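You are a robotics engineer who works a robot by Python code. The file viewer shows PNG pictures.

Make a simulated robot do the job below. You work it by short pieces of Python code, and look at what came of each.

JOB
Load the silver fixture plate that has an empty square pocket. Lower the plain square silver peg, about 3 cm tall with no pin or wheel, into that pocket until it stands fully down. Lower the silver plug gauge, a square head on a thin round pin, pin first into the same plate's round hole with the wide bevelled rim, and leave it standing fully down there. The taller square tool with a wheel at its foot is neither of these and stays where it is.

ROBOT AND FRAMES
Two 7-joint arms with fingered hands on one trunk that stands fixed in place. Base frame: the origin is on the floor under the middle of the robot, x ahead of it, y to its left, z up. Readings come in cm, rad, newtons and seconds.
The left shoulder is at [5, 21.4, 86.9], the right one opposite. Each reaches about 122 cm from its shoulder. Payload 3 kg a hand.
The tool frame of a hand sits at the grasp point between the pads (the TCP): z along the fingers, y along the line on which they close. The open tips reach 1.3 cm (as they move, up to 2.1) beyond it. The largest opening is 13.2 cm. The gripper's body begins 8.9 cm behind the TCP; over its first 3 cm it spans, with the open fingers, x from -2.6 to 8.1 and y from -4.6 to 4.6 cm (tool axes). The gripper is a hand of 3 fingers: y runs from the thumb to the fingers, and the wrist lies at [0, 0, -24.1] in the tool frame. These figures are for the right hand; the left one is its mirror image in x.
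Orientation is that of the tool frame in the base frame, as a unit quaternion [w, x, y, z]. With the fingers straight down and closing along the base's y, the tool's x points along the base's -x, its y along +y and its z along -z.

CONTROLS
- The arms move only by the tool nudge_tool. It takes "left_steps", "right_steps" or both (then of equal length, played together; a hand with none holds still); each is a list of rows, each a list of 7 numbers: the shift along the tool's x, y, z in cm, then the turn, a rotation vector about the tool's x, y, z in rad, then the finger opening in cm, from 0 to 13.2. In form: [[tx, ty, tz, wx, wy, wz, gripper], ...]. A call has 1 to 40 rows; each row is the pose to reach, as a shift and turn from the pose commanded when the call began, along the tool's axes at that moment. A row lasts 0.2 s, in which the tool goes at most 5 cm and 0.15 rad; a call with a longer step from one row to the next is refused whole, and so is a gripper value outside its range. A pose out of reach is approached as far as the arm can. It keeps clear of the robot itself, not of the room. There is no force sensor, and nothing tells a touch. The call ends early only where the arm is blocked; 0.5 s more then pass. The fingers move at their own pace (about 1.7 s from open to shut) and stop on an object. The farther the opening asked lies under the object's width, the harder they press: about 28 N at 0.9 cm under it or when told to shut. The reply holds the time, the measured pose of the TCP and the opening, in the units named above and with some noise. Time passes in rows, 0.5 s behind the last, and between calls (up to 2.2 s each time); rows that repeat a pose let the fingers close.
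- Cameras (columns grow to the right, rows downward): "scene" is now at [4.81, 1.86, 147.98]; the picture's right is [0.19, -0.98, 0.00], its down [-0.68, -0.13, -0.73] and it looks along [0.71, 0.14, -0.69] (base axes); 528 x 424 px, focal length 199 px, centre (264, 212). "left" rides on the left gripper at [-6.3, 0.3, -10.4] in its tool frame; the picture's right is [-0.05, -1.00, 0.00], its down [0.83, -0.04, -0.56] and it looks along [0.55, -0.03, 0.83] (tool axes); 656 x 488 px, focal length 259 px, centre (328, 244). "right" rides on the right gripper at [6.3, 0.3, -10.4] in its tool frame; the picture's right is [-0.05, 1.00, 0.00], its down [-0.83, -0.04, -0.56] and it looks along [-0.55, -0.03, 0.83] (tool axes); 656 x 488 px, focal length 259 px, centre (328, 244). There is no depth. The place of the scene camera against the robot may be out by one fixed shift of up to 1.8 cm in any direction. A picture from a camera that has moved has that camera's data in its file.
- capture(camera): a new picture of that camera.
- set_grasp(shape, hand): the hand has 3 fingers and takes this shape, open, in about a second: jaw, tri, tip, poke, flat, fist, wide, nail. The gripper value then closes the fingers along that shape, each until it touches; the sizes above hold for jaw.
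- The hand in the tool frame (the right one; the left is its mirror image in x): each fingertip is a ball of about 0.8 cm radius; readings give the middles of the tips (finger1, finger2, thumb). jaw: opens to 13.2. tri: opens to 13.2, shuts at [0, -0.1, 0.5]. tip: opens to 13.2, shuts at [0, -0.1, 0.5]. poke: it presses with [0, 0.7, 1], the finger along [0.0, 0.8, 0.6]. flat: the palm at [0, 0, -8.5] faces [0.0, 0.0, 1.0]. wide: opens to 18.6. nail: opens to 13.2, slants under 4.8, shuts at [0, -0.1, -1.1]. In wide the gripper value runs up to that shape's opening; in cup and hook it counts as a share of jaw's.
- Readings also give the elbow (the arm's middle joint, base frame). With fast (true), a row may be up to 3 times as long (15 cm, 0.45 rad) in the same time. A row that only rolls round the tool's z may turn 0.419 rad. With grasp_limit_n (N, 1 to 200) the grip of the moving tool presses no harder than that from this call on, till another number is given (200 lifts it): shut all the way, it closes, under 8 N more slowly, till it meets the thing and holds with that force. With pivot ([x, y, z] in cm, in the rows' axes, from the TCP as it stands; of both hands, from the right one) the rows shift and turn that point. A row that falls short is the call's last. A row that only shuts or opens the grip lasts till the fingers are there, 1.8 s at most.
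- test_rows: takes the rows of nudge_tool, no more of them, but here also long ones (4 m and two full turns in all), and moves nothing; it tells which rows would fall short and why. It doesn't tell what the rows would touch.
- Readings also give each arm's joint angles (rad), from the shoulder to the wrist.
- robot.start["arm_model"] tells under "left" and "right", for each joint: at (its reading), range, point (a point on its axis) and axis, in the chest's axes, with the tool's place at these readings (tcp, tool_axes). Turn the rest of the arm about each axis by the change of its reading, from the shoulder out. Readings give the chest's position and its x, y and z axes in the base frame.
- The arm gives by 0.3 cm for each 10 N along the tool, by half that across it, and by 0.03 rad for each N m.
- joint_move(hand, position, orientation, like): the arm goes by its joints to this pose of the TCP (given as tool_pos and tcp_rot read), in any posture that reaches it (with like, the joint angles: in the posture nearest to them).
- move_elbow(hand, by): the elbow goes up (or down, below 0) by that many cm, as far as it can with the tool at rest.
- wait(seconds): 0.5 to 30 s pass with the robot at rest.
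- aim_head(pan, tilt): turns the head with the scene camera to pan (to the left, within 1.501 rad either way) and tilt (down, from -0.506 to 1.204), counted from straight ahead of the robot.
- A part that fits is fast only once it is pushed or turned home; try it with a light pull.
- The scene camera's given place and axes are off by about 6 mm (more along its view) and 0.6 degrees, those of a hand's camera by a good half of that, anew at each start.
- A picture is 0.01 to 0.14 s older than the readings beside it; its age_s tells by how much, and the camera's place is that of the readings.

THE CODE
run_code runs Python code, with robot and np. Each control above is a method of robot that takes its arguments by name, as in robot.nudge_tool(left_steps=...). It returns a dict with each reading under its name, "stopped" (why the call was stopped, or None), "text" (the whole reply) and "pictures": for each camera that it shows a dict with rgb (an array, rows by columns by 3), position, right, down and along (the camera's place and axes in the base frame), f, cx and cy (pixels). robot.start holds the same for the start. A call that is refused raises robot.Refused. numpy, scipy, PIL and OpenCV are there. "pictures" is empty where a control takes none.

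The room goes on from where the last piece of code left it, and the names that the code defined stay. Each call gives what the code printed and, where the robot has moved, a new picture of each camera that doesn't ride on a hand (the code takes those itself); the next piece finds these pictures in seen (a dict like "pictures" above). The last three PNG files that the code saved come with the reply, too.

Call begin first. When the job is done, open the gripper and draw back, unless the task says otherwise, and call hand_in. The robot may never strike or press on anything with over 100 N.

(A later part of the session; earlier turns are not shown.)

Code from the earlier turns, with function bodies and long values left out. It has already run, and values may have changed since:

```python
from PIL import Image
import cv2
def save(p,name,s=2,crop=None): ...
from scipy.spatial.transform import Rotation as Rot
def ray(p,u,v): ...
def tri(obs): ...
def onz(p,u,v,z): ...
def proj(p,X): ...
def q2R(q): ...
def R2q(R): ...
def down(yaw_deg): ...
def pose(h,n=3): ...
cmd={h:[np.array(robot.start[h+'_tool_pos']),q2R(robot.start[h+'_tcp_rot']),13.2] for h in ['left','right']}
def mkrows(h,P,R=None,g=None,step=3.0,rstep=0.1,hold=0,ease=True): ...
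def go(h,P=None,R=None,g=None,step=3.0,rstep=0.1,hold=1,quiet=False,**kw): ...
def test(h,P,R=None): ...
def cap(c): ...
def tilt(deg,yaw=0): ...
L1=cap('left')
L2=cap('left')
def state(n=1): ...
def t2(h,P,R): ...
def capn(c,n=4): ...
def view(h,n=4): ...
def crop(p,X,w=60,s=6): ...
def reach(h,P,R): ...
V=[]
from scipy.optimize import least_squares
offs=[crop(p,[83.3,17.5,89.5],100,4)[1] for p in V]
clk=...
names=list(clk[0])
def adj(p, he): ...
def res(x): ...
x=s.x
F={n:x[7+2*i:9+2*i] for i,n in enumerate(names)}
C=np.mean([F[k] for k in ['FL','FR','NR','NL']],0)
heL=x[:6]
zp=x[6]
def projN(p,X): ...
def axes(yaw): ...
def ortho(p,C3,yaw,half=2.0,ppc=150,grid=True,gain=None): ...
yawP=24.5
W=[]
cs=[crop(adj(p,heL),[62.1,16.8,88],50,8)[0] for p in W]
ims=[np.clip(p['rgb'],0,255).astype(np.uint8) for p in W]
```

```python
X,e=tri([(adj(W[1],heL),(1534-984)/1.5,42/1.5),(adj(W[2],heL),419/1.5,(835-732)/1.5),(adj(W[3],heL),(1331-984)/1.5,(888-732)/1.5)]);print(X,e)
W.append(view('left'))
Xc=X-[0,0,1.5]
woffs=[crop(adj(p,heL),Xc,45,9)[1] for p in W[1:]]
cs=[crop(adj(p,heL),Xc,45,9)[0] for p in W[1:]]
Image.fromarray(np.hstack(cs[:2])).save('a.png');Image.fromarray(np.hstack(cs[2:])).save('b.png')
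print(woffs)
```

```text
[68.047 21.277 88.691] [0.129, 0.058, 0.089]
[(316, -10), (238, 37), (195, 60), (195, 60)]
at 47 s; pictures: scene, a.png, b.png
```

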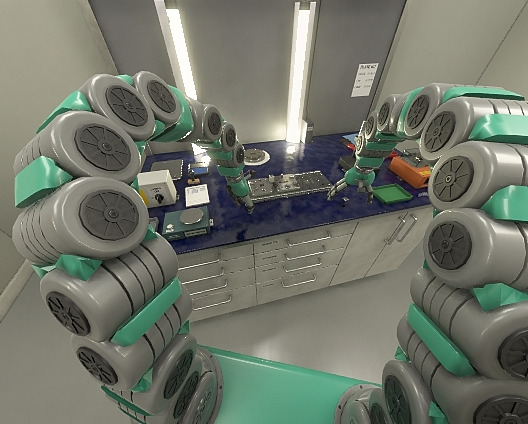

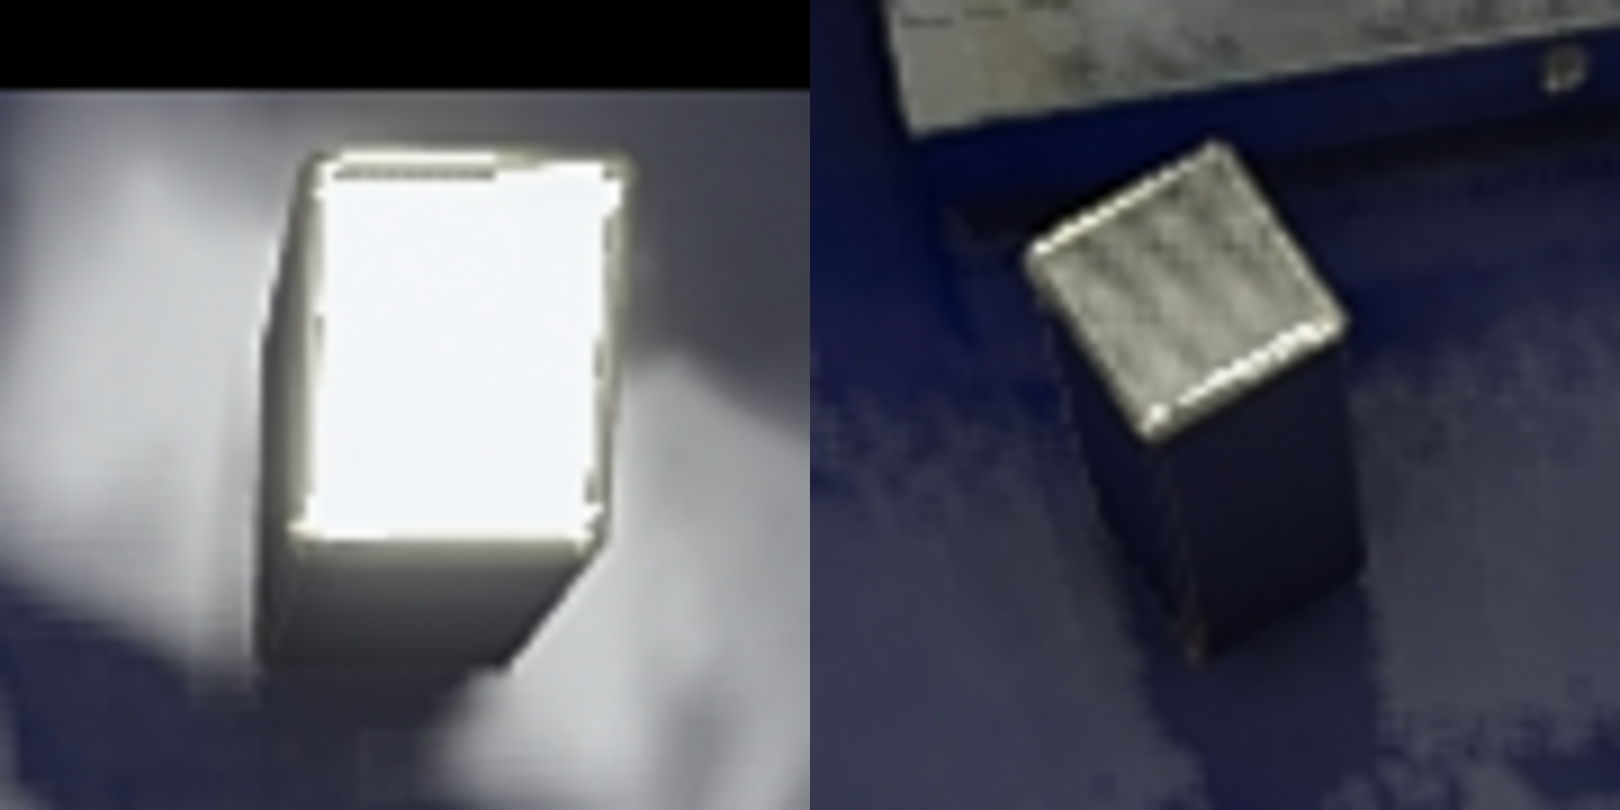

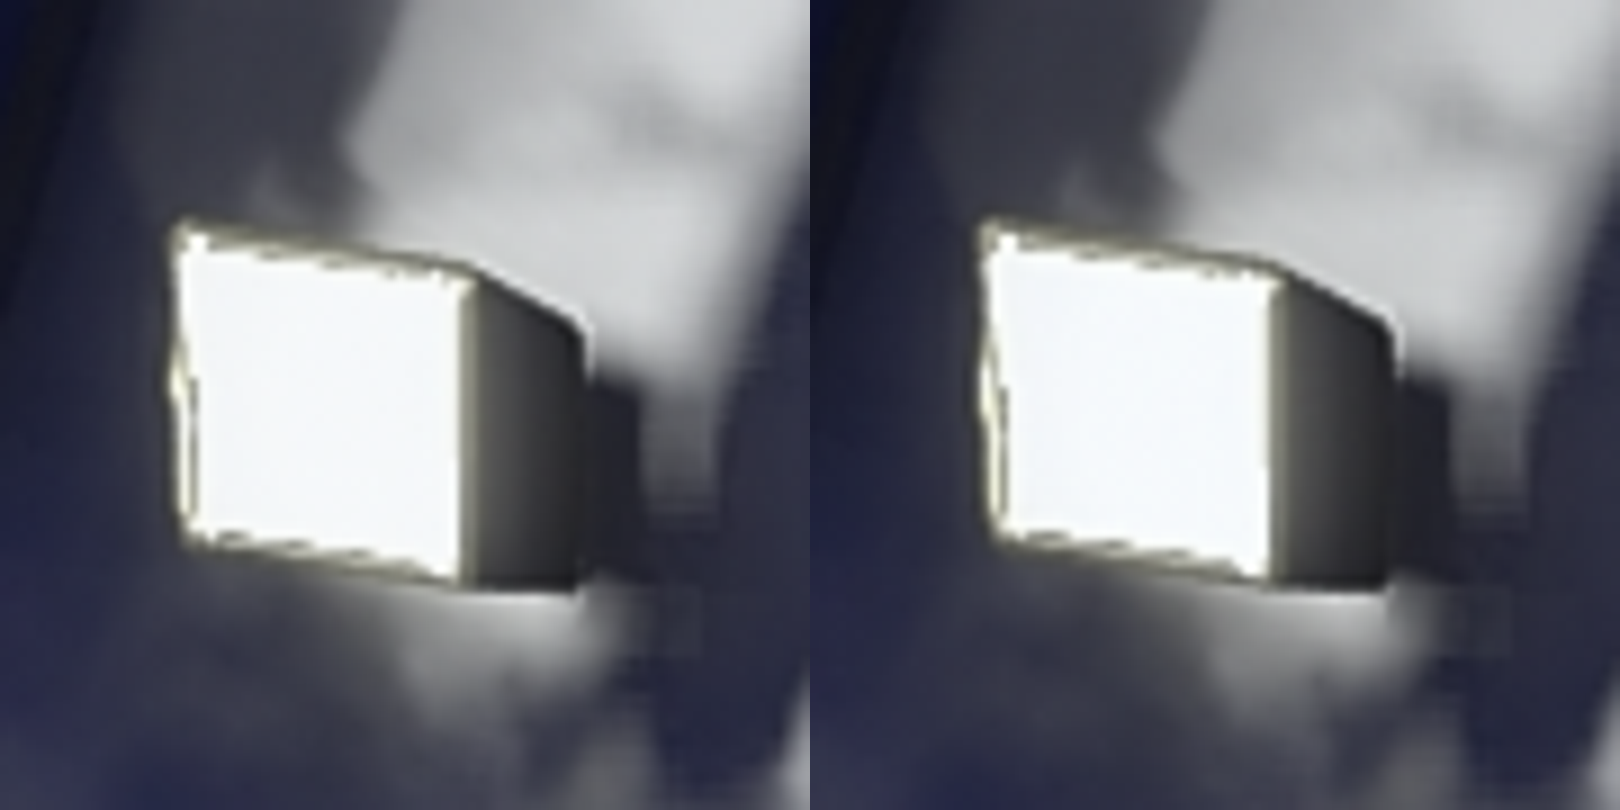

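```python
pclk=[{'tFL':(303,147),'tFR':(638,154),'tNR':(607,556),'tNL':(284,555),'bNL':(253,672),'bNR':(507,670)},
{'tFR':(408,137),'tFL':(210,256),'tNL':(340,445),'tNR':(544,322),'bNL':(388,665),'bNR':(558,570)},
{'tFL':(180,546),'tFR':(166,215),'tNR':(478,263),'tNL':(476,587),'bNR':(589,332),'bNL':(578,594)}]
def corner(n,c,yaw,w,zt,zb):
    ex,ey=axes(yaw);return np.r_[c,zt if n[0]=='t' else zb]+ex*w/2*(1 if n[1]=='F' else -1)+ey*w/2*(1 if n[2]=='L' else -1)
def res2(y):
    x=y[:27];g=y[27:];out=list(res(x))
    for p,o,c in zip(W[1:4],woffs,pclk):
        q=adj(p,x[:6])
        for n,(u,v) in c.items(): out+=list((proj(q,corner(n,g[:2],g[2],g[3],g[4],g[5]))-[o[0]+u/9,o[1]+v/9])/0.5)
    return np.array(out)
s=least_squares(res2,np.r_[x,68,21.3,44,1.8,88.7,85.7]);y=s.x
sd=np.sqrt(np.diag(np.linalg.inv(s.jac.T@s.jac)))
print(y[:7],y[27:],np.sqrt(np.mean(s.fun**2))*0.5);print(sd[:7],sd[27:]);print(s.fun[-36:]*0.5)
F={n:y[7+2*i:9+2*i] for i,n in enumerate(names)}
C=np.mean([F[k] for k in ['FL','FR','NR','NL']],0);d=F['h2']-F['h1'];print(C,F['h1'],np.degrees(np.arctan2(d[1],d[0])))
```

```text
[-0.006  0.004 -0.011  0.007  0.168 -0.251 89.248] [68.106 21.237 46.389  1.973 88.905 85.726] 0.4371880953990336
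[0.002 0.002 0.003 0.045 0.069 0.145 0.036] [0.053 0.042 0.354 0.021 0.048 0.077]
[-0.523 -0.152 -0.574 -0.372 -0.636  0.236  0.154 -0.084 -0.329 -0.552
  0.725  0.009  0.863  0.275  0.644 -0.64   0.12  -0.833 -0.319  0.258
  0.46   0.524  0.676  0.04   0.297  0.306  0.481  0.195 -0.195  0.047
 -0.266  0.399 -0.231 -1.086  0.235  0.322]
[83.371 17.575] [79.621 15.819] 25.12191422166363
at 47 s; pictures: none, as the robot has not moved
```

```python
heL=y[:6];zp=y[6];yawP=25.0;peg=y[27:].copy()
exP,eyP=axes(yawP)
def toP(X): d=np.array(X)-np.r_[C,zp];return np.array([d@exP,d@eyP,d[2]])
def fromP(a): return np.r_[C,zp]+a[0]*exP+a[1]*eyP+np.array([0,0,a[2]])
tc=[[(636,162),(728,140),(764,215),(673,240)],[(626,135),(690,84),(733,180),(671,225)],[(577,130),(686,80),(713,187),(608,228)]]
for k in range(4):
    X,e=tri([(adj(V[i],heL),offs[i][0]+tc[i][k][0]/4,offs[i][1]+tc[i][k][1]/4) for i in range(3)]);print(toP(X),e)
print({k:toP(np.r_[v,zp])[:2] for k,v in F.items()})
def tcp_for(Xc,R,off=(0,0,0.45)): return np.array(Xc)-R.apply(off)
Rg=tilt(10,peg[2])
go('left',[65,20,97],Rg,hold=1)
go('left',tcp_for([peg[0],peg[1],92.0],Rg),Rg,step=2,hold=2)
G1=view('left')
def drawbox(p,g,w=60,s=8,X=None):
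    im,o=crop(p,[g[0],g[1],(g[4]+g[5])/2] if X is None else X,w,s);im=im.copy()
    for n in ['FL','FR','NR','NL']:
        for t in 'tb':
            u=(proj(p,corner(t+n,g[:2],g[2],g[3],g[4],g[5]))-o)*s
            cv2.circle(im,(int(u[0]),int(u[1])),3,(255,0,0) if t=='t' else (0,255,0),-1)
    return im,o
Image.fromarray(drawbox(adj(G1,heL),peg,70,7)[0]).save('a.png')
```

```text
[ 2.531 -4.386  3.321] [0.105, 0.063, 0.053]
[ 3.094 -6.202  3.279] [0.081, 0.064, 0.057]
[ 1.253 -6.639  3.377] [0.068, 0.013, 0.069]
[ 0.818 -4.924  3.314] [0.064, 0.038, 0.037]
{'FL': array([1.012, 1.021]), 'FR': array([ 1.006, -1.022]), 'NR': array([-1.005, -1.002]), 'NL': array([-1.013,  1.002]), 'h1': array([-4.14 , -0.007]), 'h2': array([4.247, 0.011]), 'bFL': array([4.255, 5.13 ]), 'bFR': array([ 4.264, -3.043]), 'bNR': array([-4.112, -3.06 ]), 'bNL': array([-4.114,  5.145])}
left pos [64.88, 20.12, 96.99] err [-0.12  0.12 -0.01] rerr [-0.006  0.002 -0.004] gap 4.37 stopped None
left pos [67.99, 21.18, 92.42] err [-0.063 -0.    -0.023] rerr [-0.006  0.002 -0.006] gap 4.37 stopped None
at 52 s; pictures: scene, a.png
```

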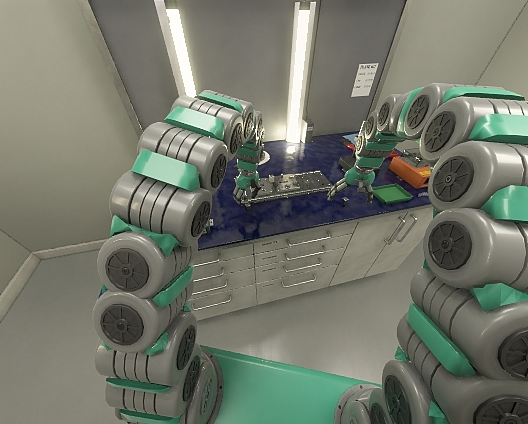

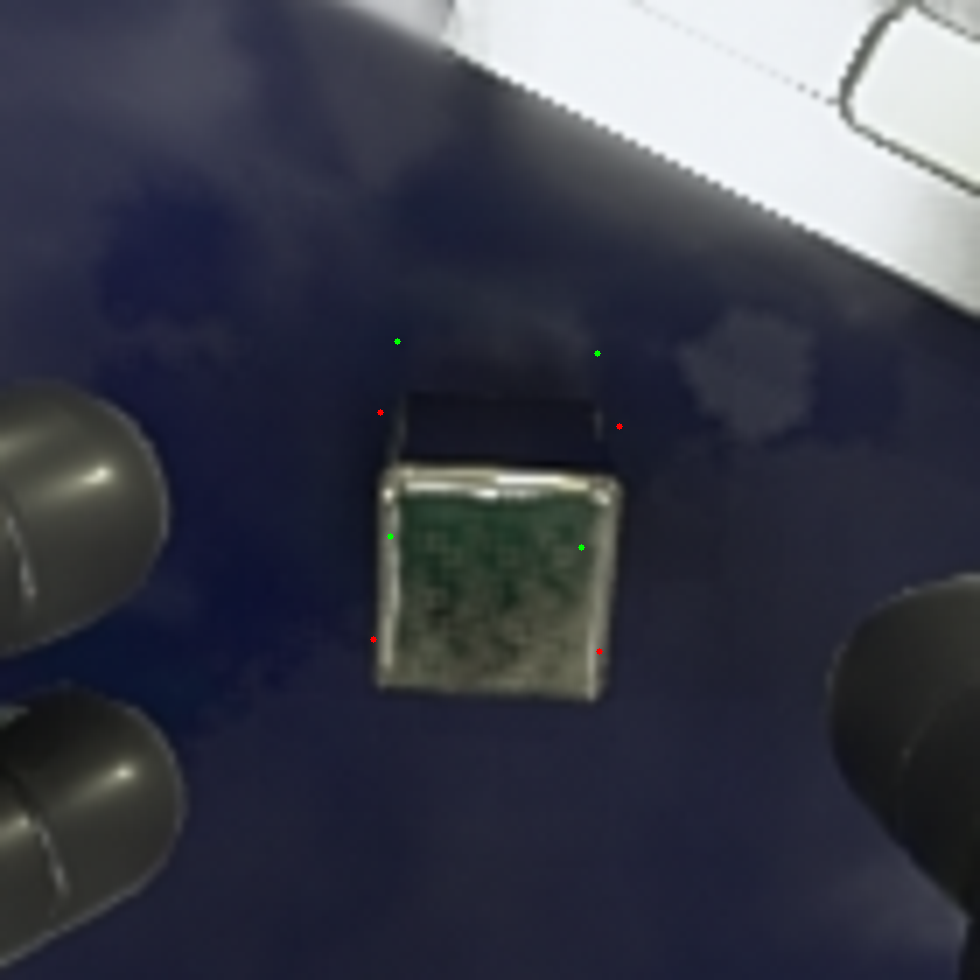

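```python
oG1=drawbox(adj(G1,heL),peg,70,7)[1]
obsPeg=[(p,{n:(o[0]+u/9,o[1]+v/9) for n,(u,v) in c.items()}) for p,o,c in zip(W[1:4],woffs,pclk)]
obsPeg.append((G1,{n:(oG1[0]+u/7,oG1[1]+v/7) for n,(u,v) in {'tFL':(379,465),'tFR':(624,479),'tNR':(604,703),'tNL':(374,689),'bFL':(404,392),'bFR':(599,402)}.items()}))
obsPl=[(p,{n:(o[0]+u/4,o[1]+v/4) for n,(u,v) in c.items()}) for p,o,c in zip(V,offs,clk)]
obsPl.append((L1,{n:(u/2.5,v/2.5) for n,(u,v) in {'h1':(776,433),'h2':(703,248),'bFL':(593,292),'bNR':(841,408),'bFR':(770,222),'bNL':(668,475)}.items()}))
obsPl.append((L2,{n:(u/2.5,v/2.5) for n,(u,v) in {'h1':(739,489),'h2':(636,247),'bFL':(495,308),'bNR':(817,459),'bFR':(721,208),'bNL':(611,539)}.items()}))
def projD(p,X,k):
    d=np.asarray(X,float)-p['position'];z=d@p['along'];a=(d@p['right'])/z;b=(d@p['down'])/z
    m=(1+k[0])*(1+k[1]*(a*a+b*b))
    return np.stack([p['cx']+p['f']*a*m,p['cy']+p['f']*b*m],-1)
def res3(y,sk):
    he=y[:6];z=y[6];g=y[27:33];k=y[33:35];out=[]
    for p,c in obsPl:
        q=adj(p,he)
        for n,uv in c.items():
            i=names.index(n);out+=list((projD(q,[y[7+2*i],y[8+2*i],z],k)-uv)/0.5)
    for p,c in obsPeg:
        q=adj(p,he)
        for n,uv in c.items(): out+=list((projD(q,corner(n,g[:2],g[2],g[3],g[4],g[5]),k)-uv)/0.5)
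    return np.r_[out,he[:3]/0.005,he[3:]/0.25,k/sk]
for sk in [np.array([1e-5,1e-5]),np.array([0.05,1e-5]),np.array([1e-5,0.2]),np.array([0.05,0.2])]:
    s=least_squares(res3,np.r_[y[:33],0,0],args=(sk,));yy=s.x
    print(yy[:7],yy[27:],np.sqrt(np.mean(s.fun**2))*0.5)
print(s.fun[-56:]*0.5)
```

```text
[-0.009 -0.004 -0.002  0.106 -0.08   0.297 89.127] [67.93  21.034 45.604  1.898 89.005 85.95   0.     0.   ] 0.4787055458944266
[-0.007 -0.005 -0.002  0.115 -0.064  0.241 89.113] [67.928 21.033 45.584  1.898 88.996 85.932  0.006  0.   ] 0.4775517644455081
[-0.008 -0.004 -0.002  0.111 -0.067  0.263 89.133] [67.934 21.032 45.611  1.897 89.007 85.957  0.     0.003] 0.47807296180332626
[-0.006 -0.005 -0.002  0.122 -0.045  0.189 89.118] [67.932 21.032 45.589  1.897 88.997 85.937  0.007  0.004] 0.4765607259429148
[-0.286  0.007 -0.245 -0.216 -0.451  0.593  0.28   0.246  0.016 -0.473
  1.142  0.12   0.742  0.144  0.57  -0.741 -0.152 -0.96  -0.623  0.122
  0.537  0.256  0.749 -0.218  0.325  0.255  0.562  0.152 -0.149  0.138
 -0.28   0.472 -0.051 -1.175  0.356  0.258  0.366  0.092 -0.694  0.154
 -0.699 -0.22  -0.051 -0.055 -0.626 -0.795  0.011 -0.454 -0.623 -0.518
 -0.228  0.244 -0.09   0.377  0.068  0.011]
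at 52 s; pictures: none, as the robot has not moved
```

```python
s=least_squares(res3,np.r_[y[:33],0,0],args=(np.array([1e-5,1e-5]),));y=s.x
def takefit(y):
    global heL,zp,F,C,peg,yawP,exP,eyP
    heL=y[:6];zp=y[6];peg=y[27:33].copy();F={n:y[7+2*i:9+2*i] for i,n in enumerate(names)}
    C=np.mean([F[k] for k in ['FL','FR','NR','NL']],0)
    d=F['h2']-F['h1']+F['bFL']-F['bNL']+F['bFR']-F['bNR'];yawP=np.degrees(np.arctan2(d[1],d[0]));exP,eyP=axes(yawP)
    print('he',heL,'zp',zp,'C',C,'yaw',yawP,'h1',F['h1'],'peg',peg)
takefit(y)
def drawtips(im,o,s,q,rad=0.8):
    for t in q['r'][q['h']+'_fingertips']:
        X=q['P']+q['R'].apply(t);d=X-q['position'];L=np.linalg.norm(d);d/=L
        a=np.cross(d,[0,0,1.]);a/=np.linalg.norm(a);b=np.cross(d,a)
        for th in np.arange(0,6.28,0.2):
            u=(proj(q,X+rad*(a*np.cos(th)+b*np.sin(th)))-o)*s
            cv2.circle(im,(int(u[0]),int(u[1])),2,(255,255,0),-1)
    return im
Rg=tilt(10,peg[2])
go('left',tcp_for([peg[0],peg[1],90.0],Rg),Rg,step=1,hold=2)
G2=view('left')
q=adj(G2,heL);im,o=drawbox(q,peg,100,6);Image.fromarray(drawtips(im,o,6,q)).save('a.png');oG2=o
```

```text
he [-0.009 -0.004 -0.002  0.106 -0.08   0.297] zp 89.12747287179971 C [83.377 17.578] yaw 24.50069740453585 h1 [79.694 15.891] peg [67.93  21.034 45.604  1.898 89.005 85.95 ]
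left pos [67.75, 20.89, 90.49] err [-0.125 -0.088  0.047] rerr [-0.007  0.002  0.002] gap 4.37 stopped None
at 54 s; pictures: scene, a.png
```

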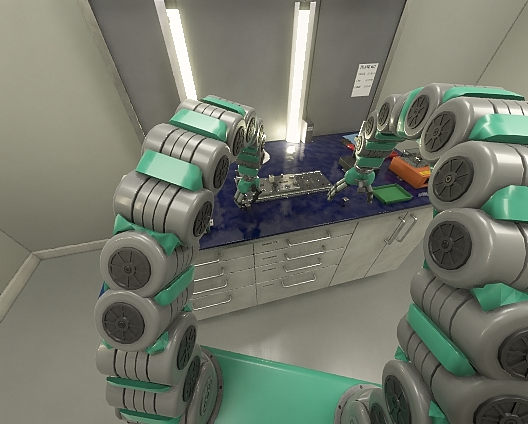

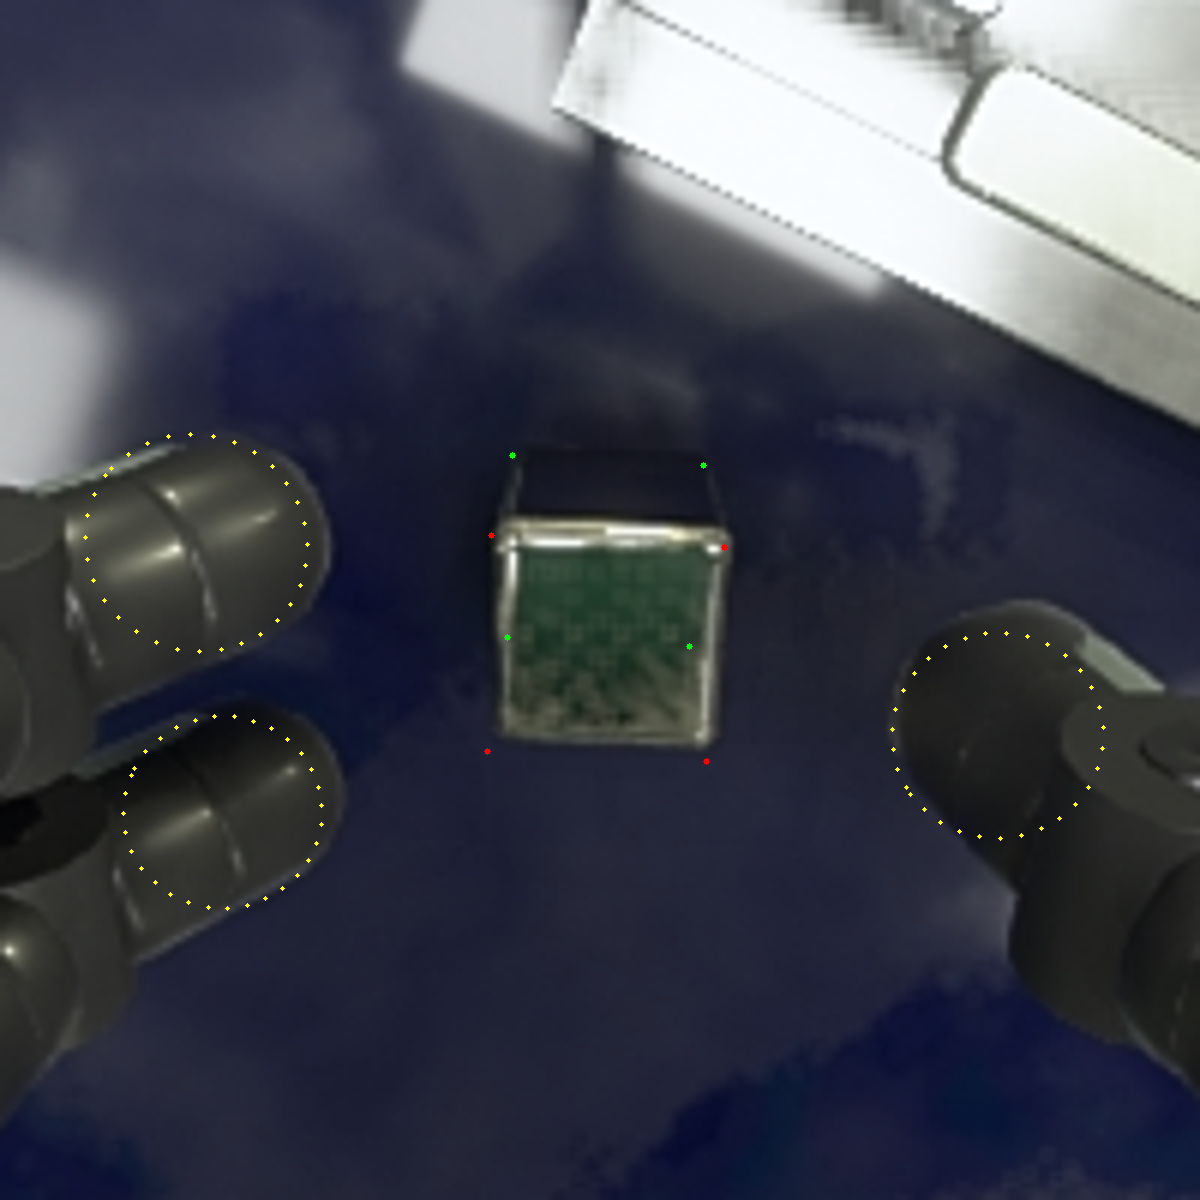

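```python
obsPeg.append((G2,{n:(oG2[0]+u/6,oG2[1]+v/6) for n,(u,v) in {'tFL':(498,518),'tFR':(733,530),'tNR':(716,750),'tNL':(498,738),'bFL':(520,447),'bFR':(708,456)}.items()}))
tipobs=[(G2,[[-1.2,3.04,0.6],[1.2,3.06,0.6],[0,-3.11,0.4]],[(oG2[0]+u/6,oG2[1]+v/6) for u,v in [(220,543),(246,800),(1003,713)]])]
def pert(p,e):
    P=p.get('P',None)
    if P is None: P=p['position']+12*p['along']
    Q=Rot.from_rotvec(e[:3]);q=dict(p);q['position']=P+Q.apply(p['position']-P)+e[3:]
    for k in ['right','down','along']: q[k]=Q.apply(p[k])
    return q
def res4(y):
    he=y[:6];z=y[6];g=y[27:33];E=y[33:].reshape(-1,6);out=[];j=0
    for p,c in obsPl:
        q=adj(pert(p,E[j]),he);j+=1
        for n,uv in c.items():
            i=names.index(n);out+=list((proj(q,[y[7+2*i],y[8+2*i],z])-uv)/0.4)
    for p,c in obsPeg:
        q=adj(pert(p,E[j]),he);j+=1
        for n,uv in c.items(): out+=list((proj(q,corner(n,g[:2],g[2],g[3],g[4],g[5]))-uv)/0.6)
    for p,T,U in tipobs:
        q=adj(p,he)
        for t,uv in zip(T,U): out+=list((proj(q,p['P']+p['R'].apply(t))-uv)/1.2)
    return np.r_[out,he[:3]/0.005,he[3:]/0.25,(E/np.array([.003,.003,.003,.06,.06,.06])).ravel()]
nv=len(obsPl)+len(obsPeg)
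s=least_squares(res4,np.r_[y[:33],np.zeros(6*nv)]);y=s.x;takefit(y)
sd=np.sqrt(np.diag(np.linalg.inv(s.jac.T@s.jac)));print(sd[:7],sd[27:33])
E=y[33:].reshape(-1,6);print(E,np.sqrt(np.mean(s.fun**2)))
for (p,c),e in zip(obsPl+obsPeg,E):
    if 'cmd' in p: print('cmd-meas',(p['cmd'][1]*p['R'].inv()).as_rotvec(),p['cmd'][0]-p['P'],' fit',e)
# peg centre in the true tool frame of G2
e=E[-1];Rt=Rot.from_rotvec(e[:3])*G2['R'];Pt=G2['P']+e[3:]
print('true tool',Pt,'cmd',G2['cmd'][0])
```

```text
he [-0.005  0.002  0.001 -0.079  0.084  0.056] zp 89.177186366002 C [83.379 17.599] yaw 24.312915196978484 h1 [79.652 15.91 ] peg [67.936 21.094 45.747  1.914 89.17  86.117]
[0.003 0.003 0.003 0.049 0.047 0.1   0.082] [0.047 0.043 0.349 0.014 0.101 0.116]
[[-0.001  0.    -0.001  0.021  0.    -0.013]
 [ 0.001 -0.    -0.001  0.014  0.036 -0.009]
 [ 0.     0.     0.002 -0.035  0.006  0.001]
 [-0.001 -0.    -0.     0.036 -0.056  0.052]
 [ 0.001  0.002  0.002 -0.029  0.034 -0.022]
 [-0.001  0.     0.    -0.007 -0.02  -0.01 ]
 [-0.    -0.001  0.    -0.007 -0.014 -0.   ]
 [ 0.    -0.001 -0.001  0.033  0.006  0.018]
 [-0.001  0.     0.001 -0.065  0.001 -0.011]
 [ 0.001 -0.001  0.     0.068  0.03  -0.021]
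 [ 0.001 -0.    -0.    -0.028 -0.023  0.014]] 0.5331086526768496
cmd-meas [-0.     0.002 -0.001] [ 0.07  0.01 -0.03]  fit [-0.001  0.    -0.001  0.021  0.    -0.013]
cmd-meas [-0.002  0.002  0.001] [ 0.15 -0.02 -0.18]  fit [ 0.001 -0.    -0.001  0.014  0.036 -0.009]
cmd-meas [ 0.005  0.003 -0.005] [ 0.09 -0.13 -0.01]  fit [ 0.     0.     0.002 -0.035  0.006  0.001]
cmd-meas [-0.001  0.003 -0.005] [ 0.08 -0.14 -0.08]  fit [-0.001 -0.    -0.     0.036 -0.056  0.052]
cmd-meas [ 0.003  0.003 -0.004] [0.01 0.03 0.1 ]  fit [-0.    -0.001  0.    -0.007 -0.014 -0.   ]
cmd-meas [ 0.004 -0.001 -0.007] [0.06 0.19 0.03]  fit [ 0.    -0.001 -0.001  0.033  0.006  0.018]
cmd-meas [ 0.004  0.003 -0.006] [ 0.07  0.11 -0.07]  fit [-0.001  0.     0.001 -0.065  0.001 -0.011]
cmd-meas [ 0.006 -0.002  0.006] [0.073 0.    0.023]  fit [ 0.001 -0.001  0.     0.068  0.03  -0.021]
cmd-meas [ 0.007 -0.002 -0.002] [ 0.115  0.078 -0.047]  fit [ 0.001 -0.    -0.    -0.028 -0.023  0.014]
true tool [67.732 20.877 90.504] cmd [67.875 20.978 90.443]
at 54 s; pictures: none, as the robot has not moved
```

```python
bias={'left':[np.array([0.09,0.05,-0.02]),Rot.from_rotvec([0.006,-0.002,0.0])],'right':[np.zeros(3),Rot.identity()]}
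def goT(h,P,R,**kw): return go(h,np.array(P)+bias[h][0],bias[h][1]*R,**kw)
Rg=tilt(10,peg[2]);Pg=tcp_for([peg[0],peg[1],88.5],Rg,(0,-0.03,0.45))
goT('left',Pg,Rg,g=3.4,step=0.7,hold=3)
G3=view('left');print(Pg,G3['P']-Pg,(G3['R']*Rg.inv()).as_rotvec(),G3['r']['left_fingertips'])
q=adj(G3,heL);im,o=drawbox(q,peg,80,7);Image.fromarray(drawtips(im,o,7,q)).save('a.png');oG3=o
```

```text
left pos [67.98, 21.11, 89.03] err [0.03  0.002 0.107] rerr [-0.001 -0.004  0.   ] gap 3.24 stopped None
[67.86  21.058 88.943] [0.12  0.042 0.097] [ 0.005 -0.006  0.   ] [[-1.1, 2.41, 0.51], [1.18, 2.34, 0.54], [-0.06, -2.59, 0.42]]
at 56 s; pictures: scene, a.png
```

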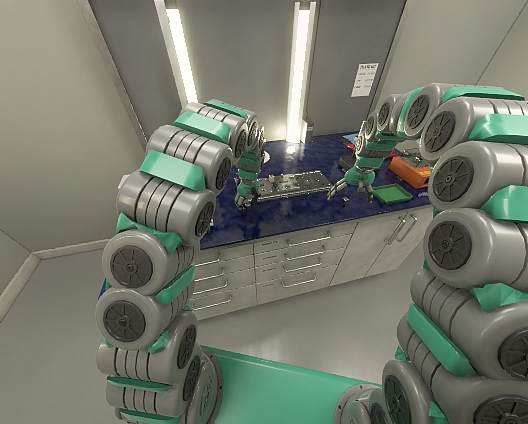

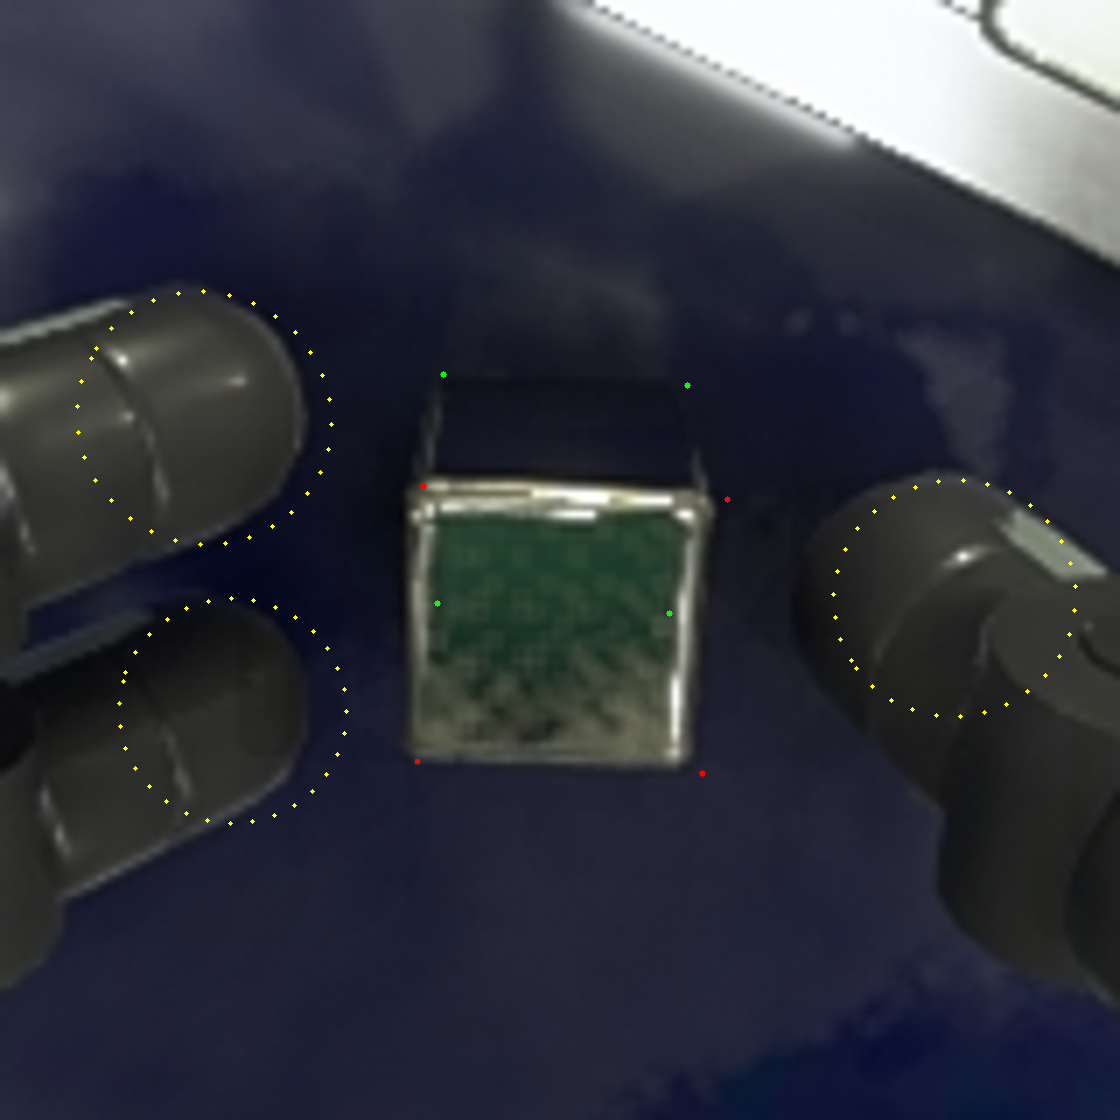

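```python
exg,eyg=axes(peg[2])
go('left',cmd['left'][0]-0.07*exg+[0,0,-0.08],hold=2)
r=go('left',g=0,hold=8,grasp_limit_n=7)
print(r['left_fingertips'])
r=go('left',g=0,hold=5)
G4=view('left');print(G4['r']['left_fingertips'],G4['r']['left_finger_gap'])
q=adj(G4,heL);im,o=drawbox(q,peg,80,7);Image.fromarray(drawtips(im,o,7,q)).save('a.png');oG4=o;print(oG3,oG4)
```

```text
left pos [67.82, 20.96, 88.85] err [-0.081 -0.098  0.007] rerr [-0.001 -0.004  0.   ] gap 3.24 stopped None
left pos [67.82, 20.96, 88.84] err [-0.081 -0.098 -0.003] rerr [-0.001 -0.004  0.   ] gap 1.33 stopped None
[[-1.15, 1.41, 0.58], [1.25, 1.54, 0.63], [-0.04, -1.64, 0.39]]
left pos [67.82, 20.96, 88.84] err [-0.081 -0.098 -0.003] rerr [-0.001 -0.004  0.   ] gap 1.33 stopped None
[[-1.15, 1.41, 0.58], [1.25, 1.54, 0.63], [-0.04, -1.64, 0.39]] 1.33
(250, 143) (248, 143)
at 61 s; pictures: scene, a.png
```

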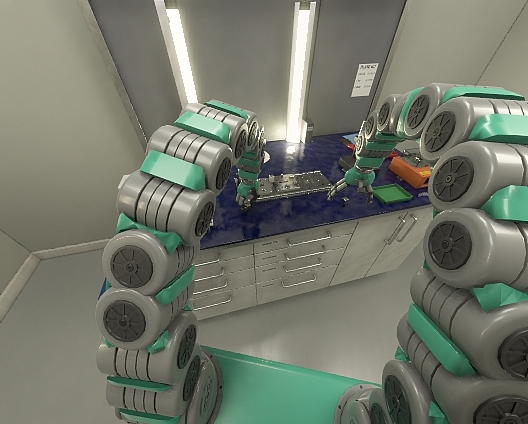

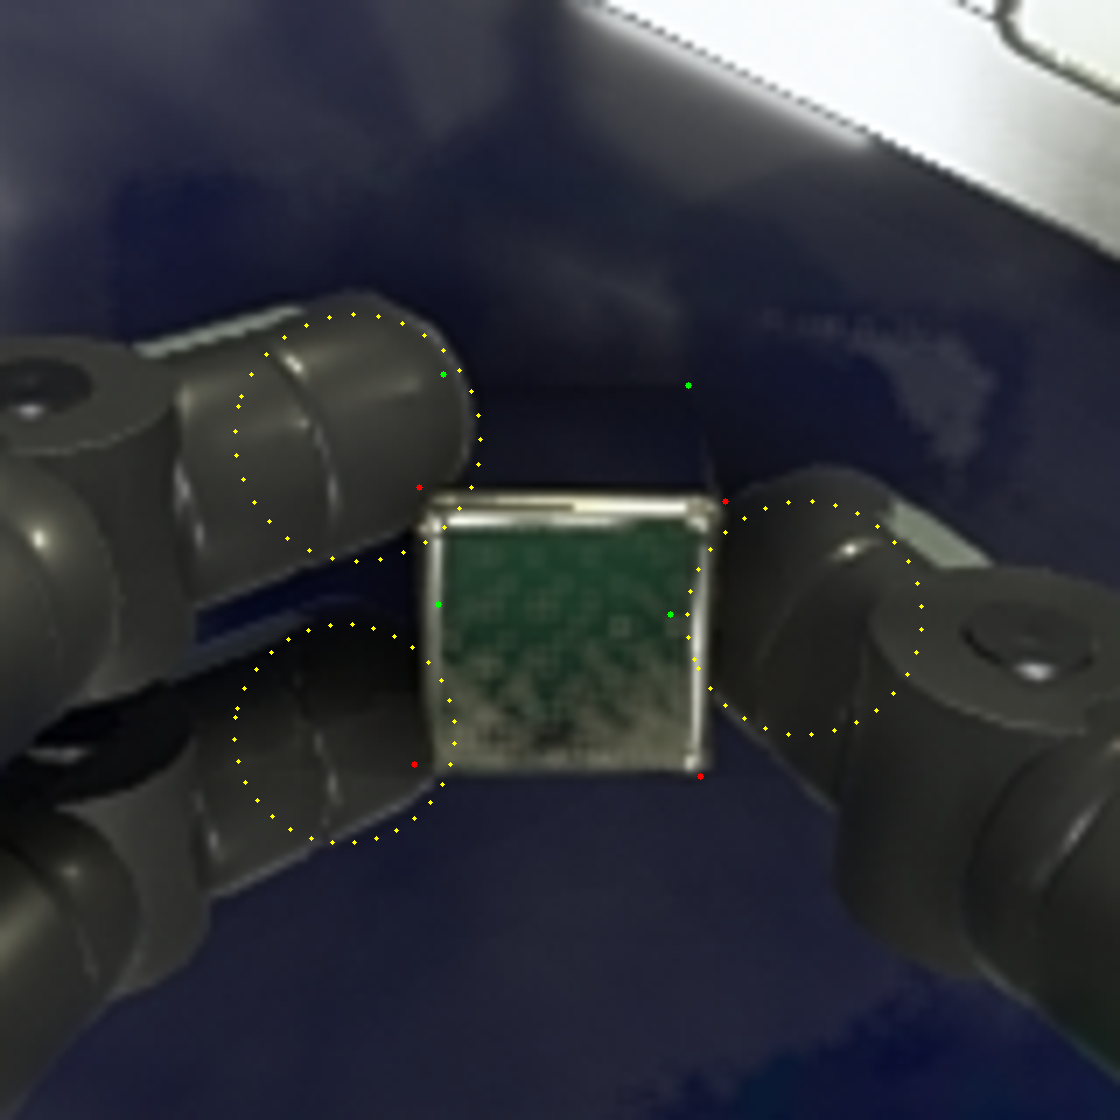

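```python
go('left',cmd['left'][0]+[0,0,1.5],step=0.4,hold=2)
G5=view('left')
go('left',cmd['left'][0]+[0,0,5.5],step=1,hold=2)
G6=view('left');print(G6['r']['left_fingertips'])
def fixcrop(p,box=(268,173,388,293),s=7,gamma=1):
    a=np.clip(p['rgb'],0,255);a=255*(a/255)**gamma
    return np.array(Image.fromarray(a.astype(np.uint8)).crop(box).resize(((box[2]-box[0])*s,(box[3]-box[1])*s),Image.BICUBIC))
Image.fromarray(np.hstack([fixcrop(p,s=5,gamma=0.6) for p in [G4,G5,G6]])).save('a.png')
```

```text
left pos [67.74, 21.03, 90.51] err [-0.161 -0.028  0.167] rerr [ 0.    -0.001  0.   ] gap 1.33 stopped None
left pos [67.96, 21.02, 95.94] err [ 0.059 -0.038  0.097] rerr [ 0.001 -0.003  0.   ] gap 1.33 stopped None
[[-1.15, 1.41, 0.58], [1.25, 1.54, 0.63], [-0.04, -1.64, 0.39]]
at 65 s; pictures: scene, a.png
```

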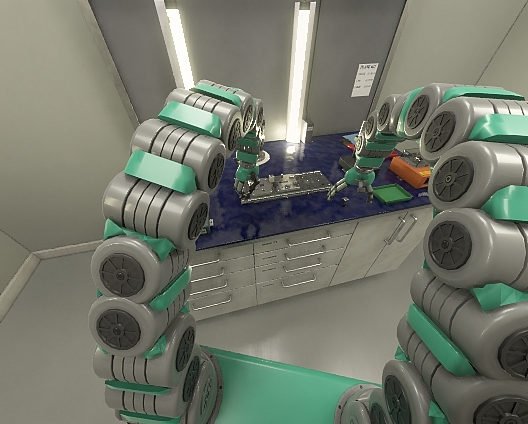

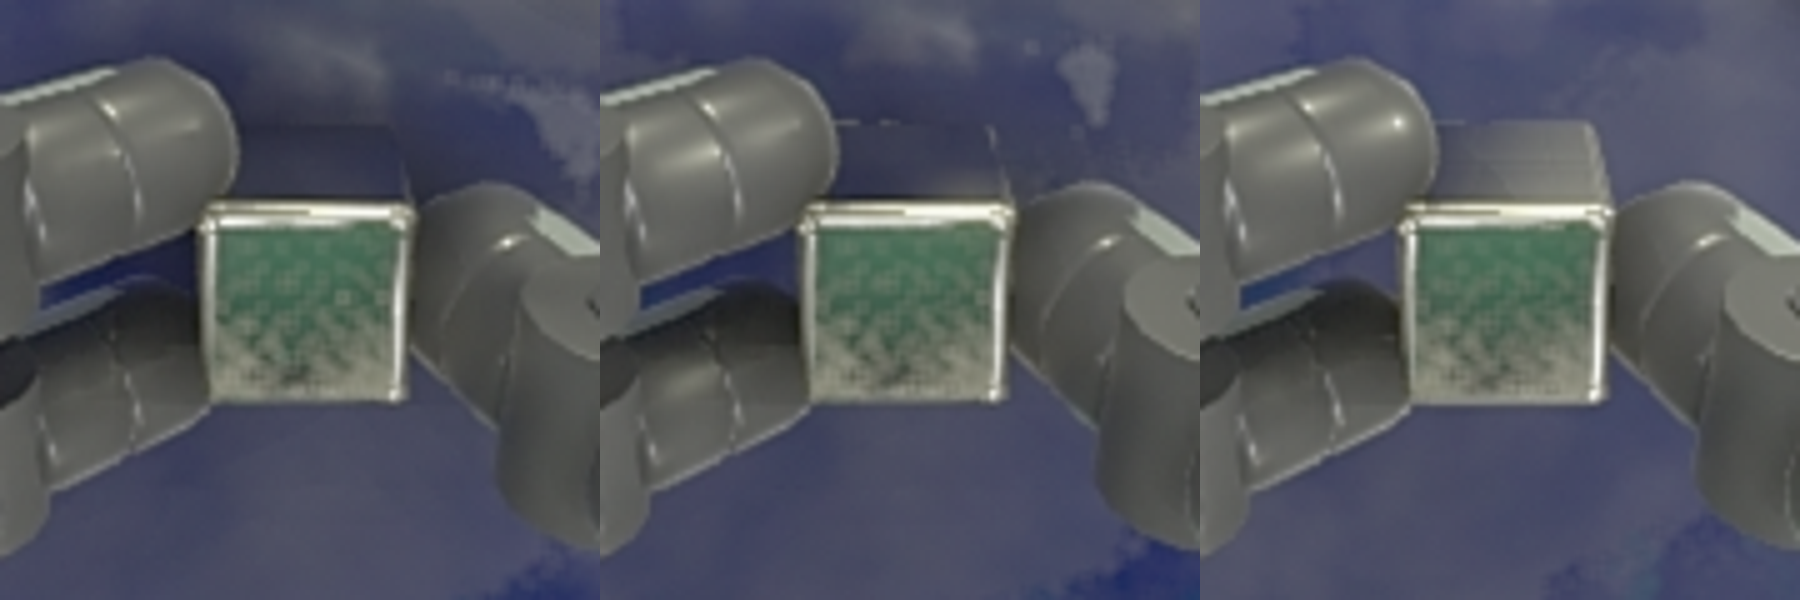

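```python
Rp=tilt(10,yawP-2.5)
Pp=tcp_for([C[0],C[1],zp+2.4+2.0],Rp,(0,-0.03,0.45))
go('left',Pp+[0,0,1.8],Rp,step=1.5,rstep=0.05,hold=1)
go('left',Pp,Rp,step=0.6,hold=2)
H1=view('left');save(H1,'a.png',4,(168,40,488,320))
for P,R in [([72,2,96],tilt(25,55)),([70,4,96],tilt(30,45)),([68,8,95],tilt(35,30)),([70,0,96],tilt(40,50)),([73,6,94],tilt(45,45))]:
    print(P,reach('right',P,R))
```

```text
left pos [83.27, 17.81, 95.77] err [-0.025  0.212 -0.05 ] rerr [0.002 0.004 0.007] gap 1.33 stopped None
left pos [83.12, 17.49, 94.11] err [-0.175 -0.108  0.09 ] rerr [ 0.001 -0.001 -0.001] gap 1.32 stopped None
[72, 2, 96] True
[70, 4, 96] True
[68, 8, 95] True
[70, 0, 96] True
[73, 6, 94] True
at 69 s; pictures: scene, a.png
```

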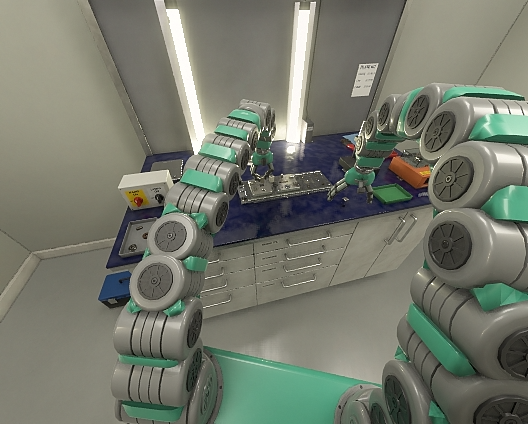

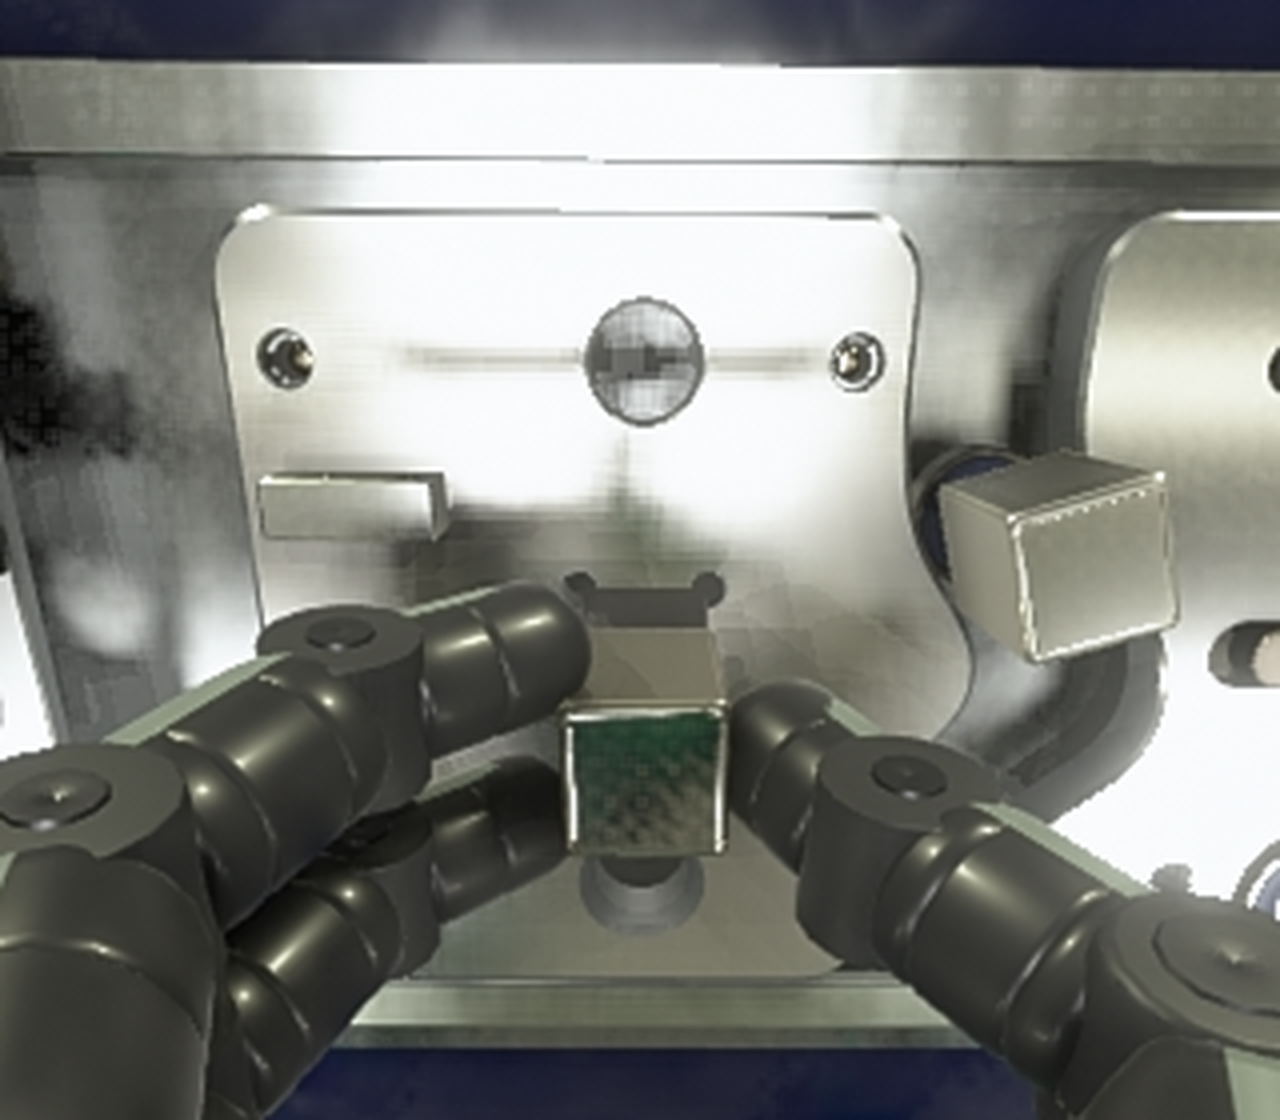

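```python
Ro=tilt(30,95);Po=fromP([-11,-4,4.8]);print(Po)
ok=reach('right',Po+[-2,-4,4],Ro) and reach('right',Po,Ro);print(ok)
if ok:
    go('right',[69,-18,100],g=1.0,hold=4)
    go('right',Po+[-2,-4,4],Ro,hold=1)
    go('right',Po,Ro,step=1.5,hold=2)
    O1=view('right');save(O1,'r.png',2)
    Image.fromarray(crop(O1,fromP([0,0,1.5]),70,7)[0][::-1,::-1]).save('a.png')
```

```text
[75.001  9.425 93.977]
True
right pos [68.81, -17.91, 99.84] err [-0.19  0.09 -0.16] rerr [ 0.002  0.004 -0.004] gap 6.1 stopped None
right pos [72.64, 5.34, 97.92] err [-0.361 -0.085 -0.057] rerr [-0.001  0.004  0.   ] gap 1.08 stopped None
right pos [74.88, 9.42, 93.95] err [-0.121 -0.005 -0.027] rerr [ 0.002 -0.001 -0.001] gap 1.08 stopped None
at 79 s; pictures: scene, r.png, a.png
```

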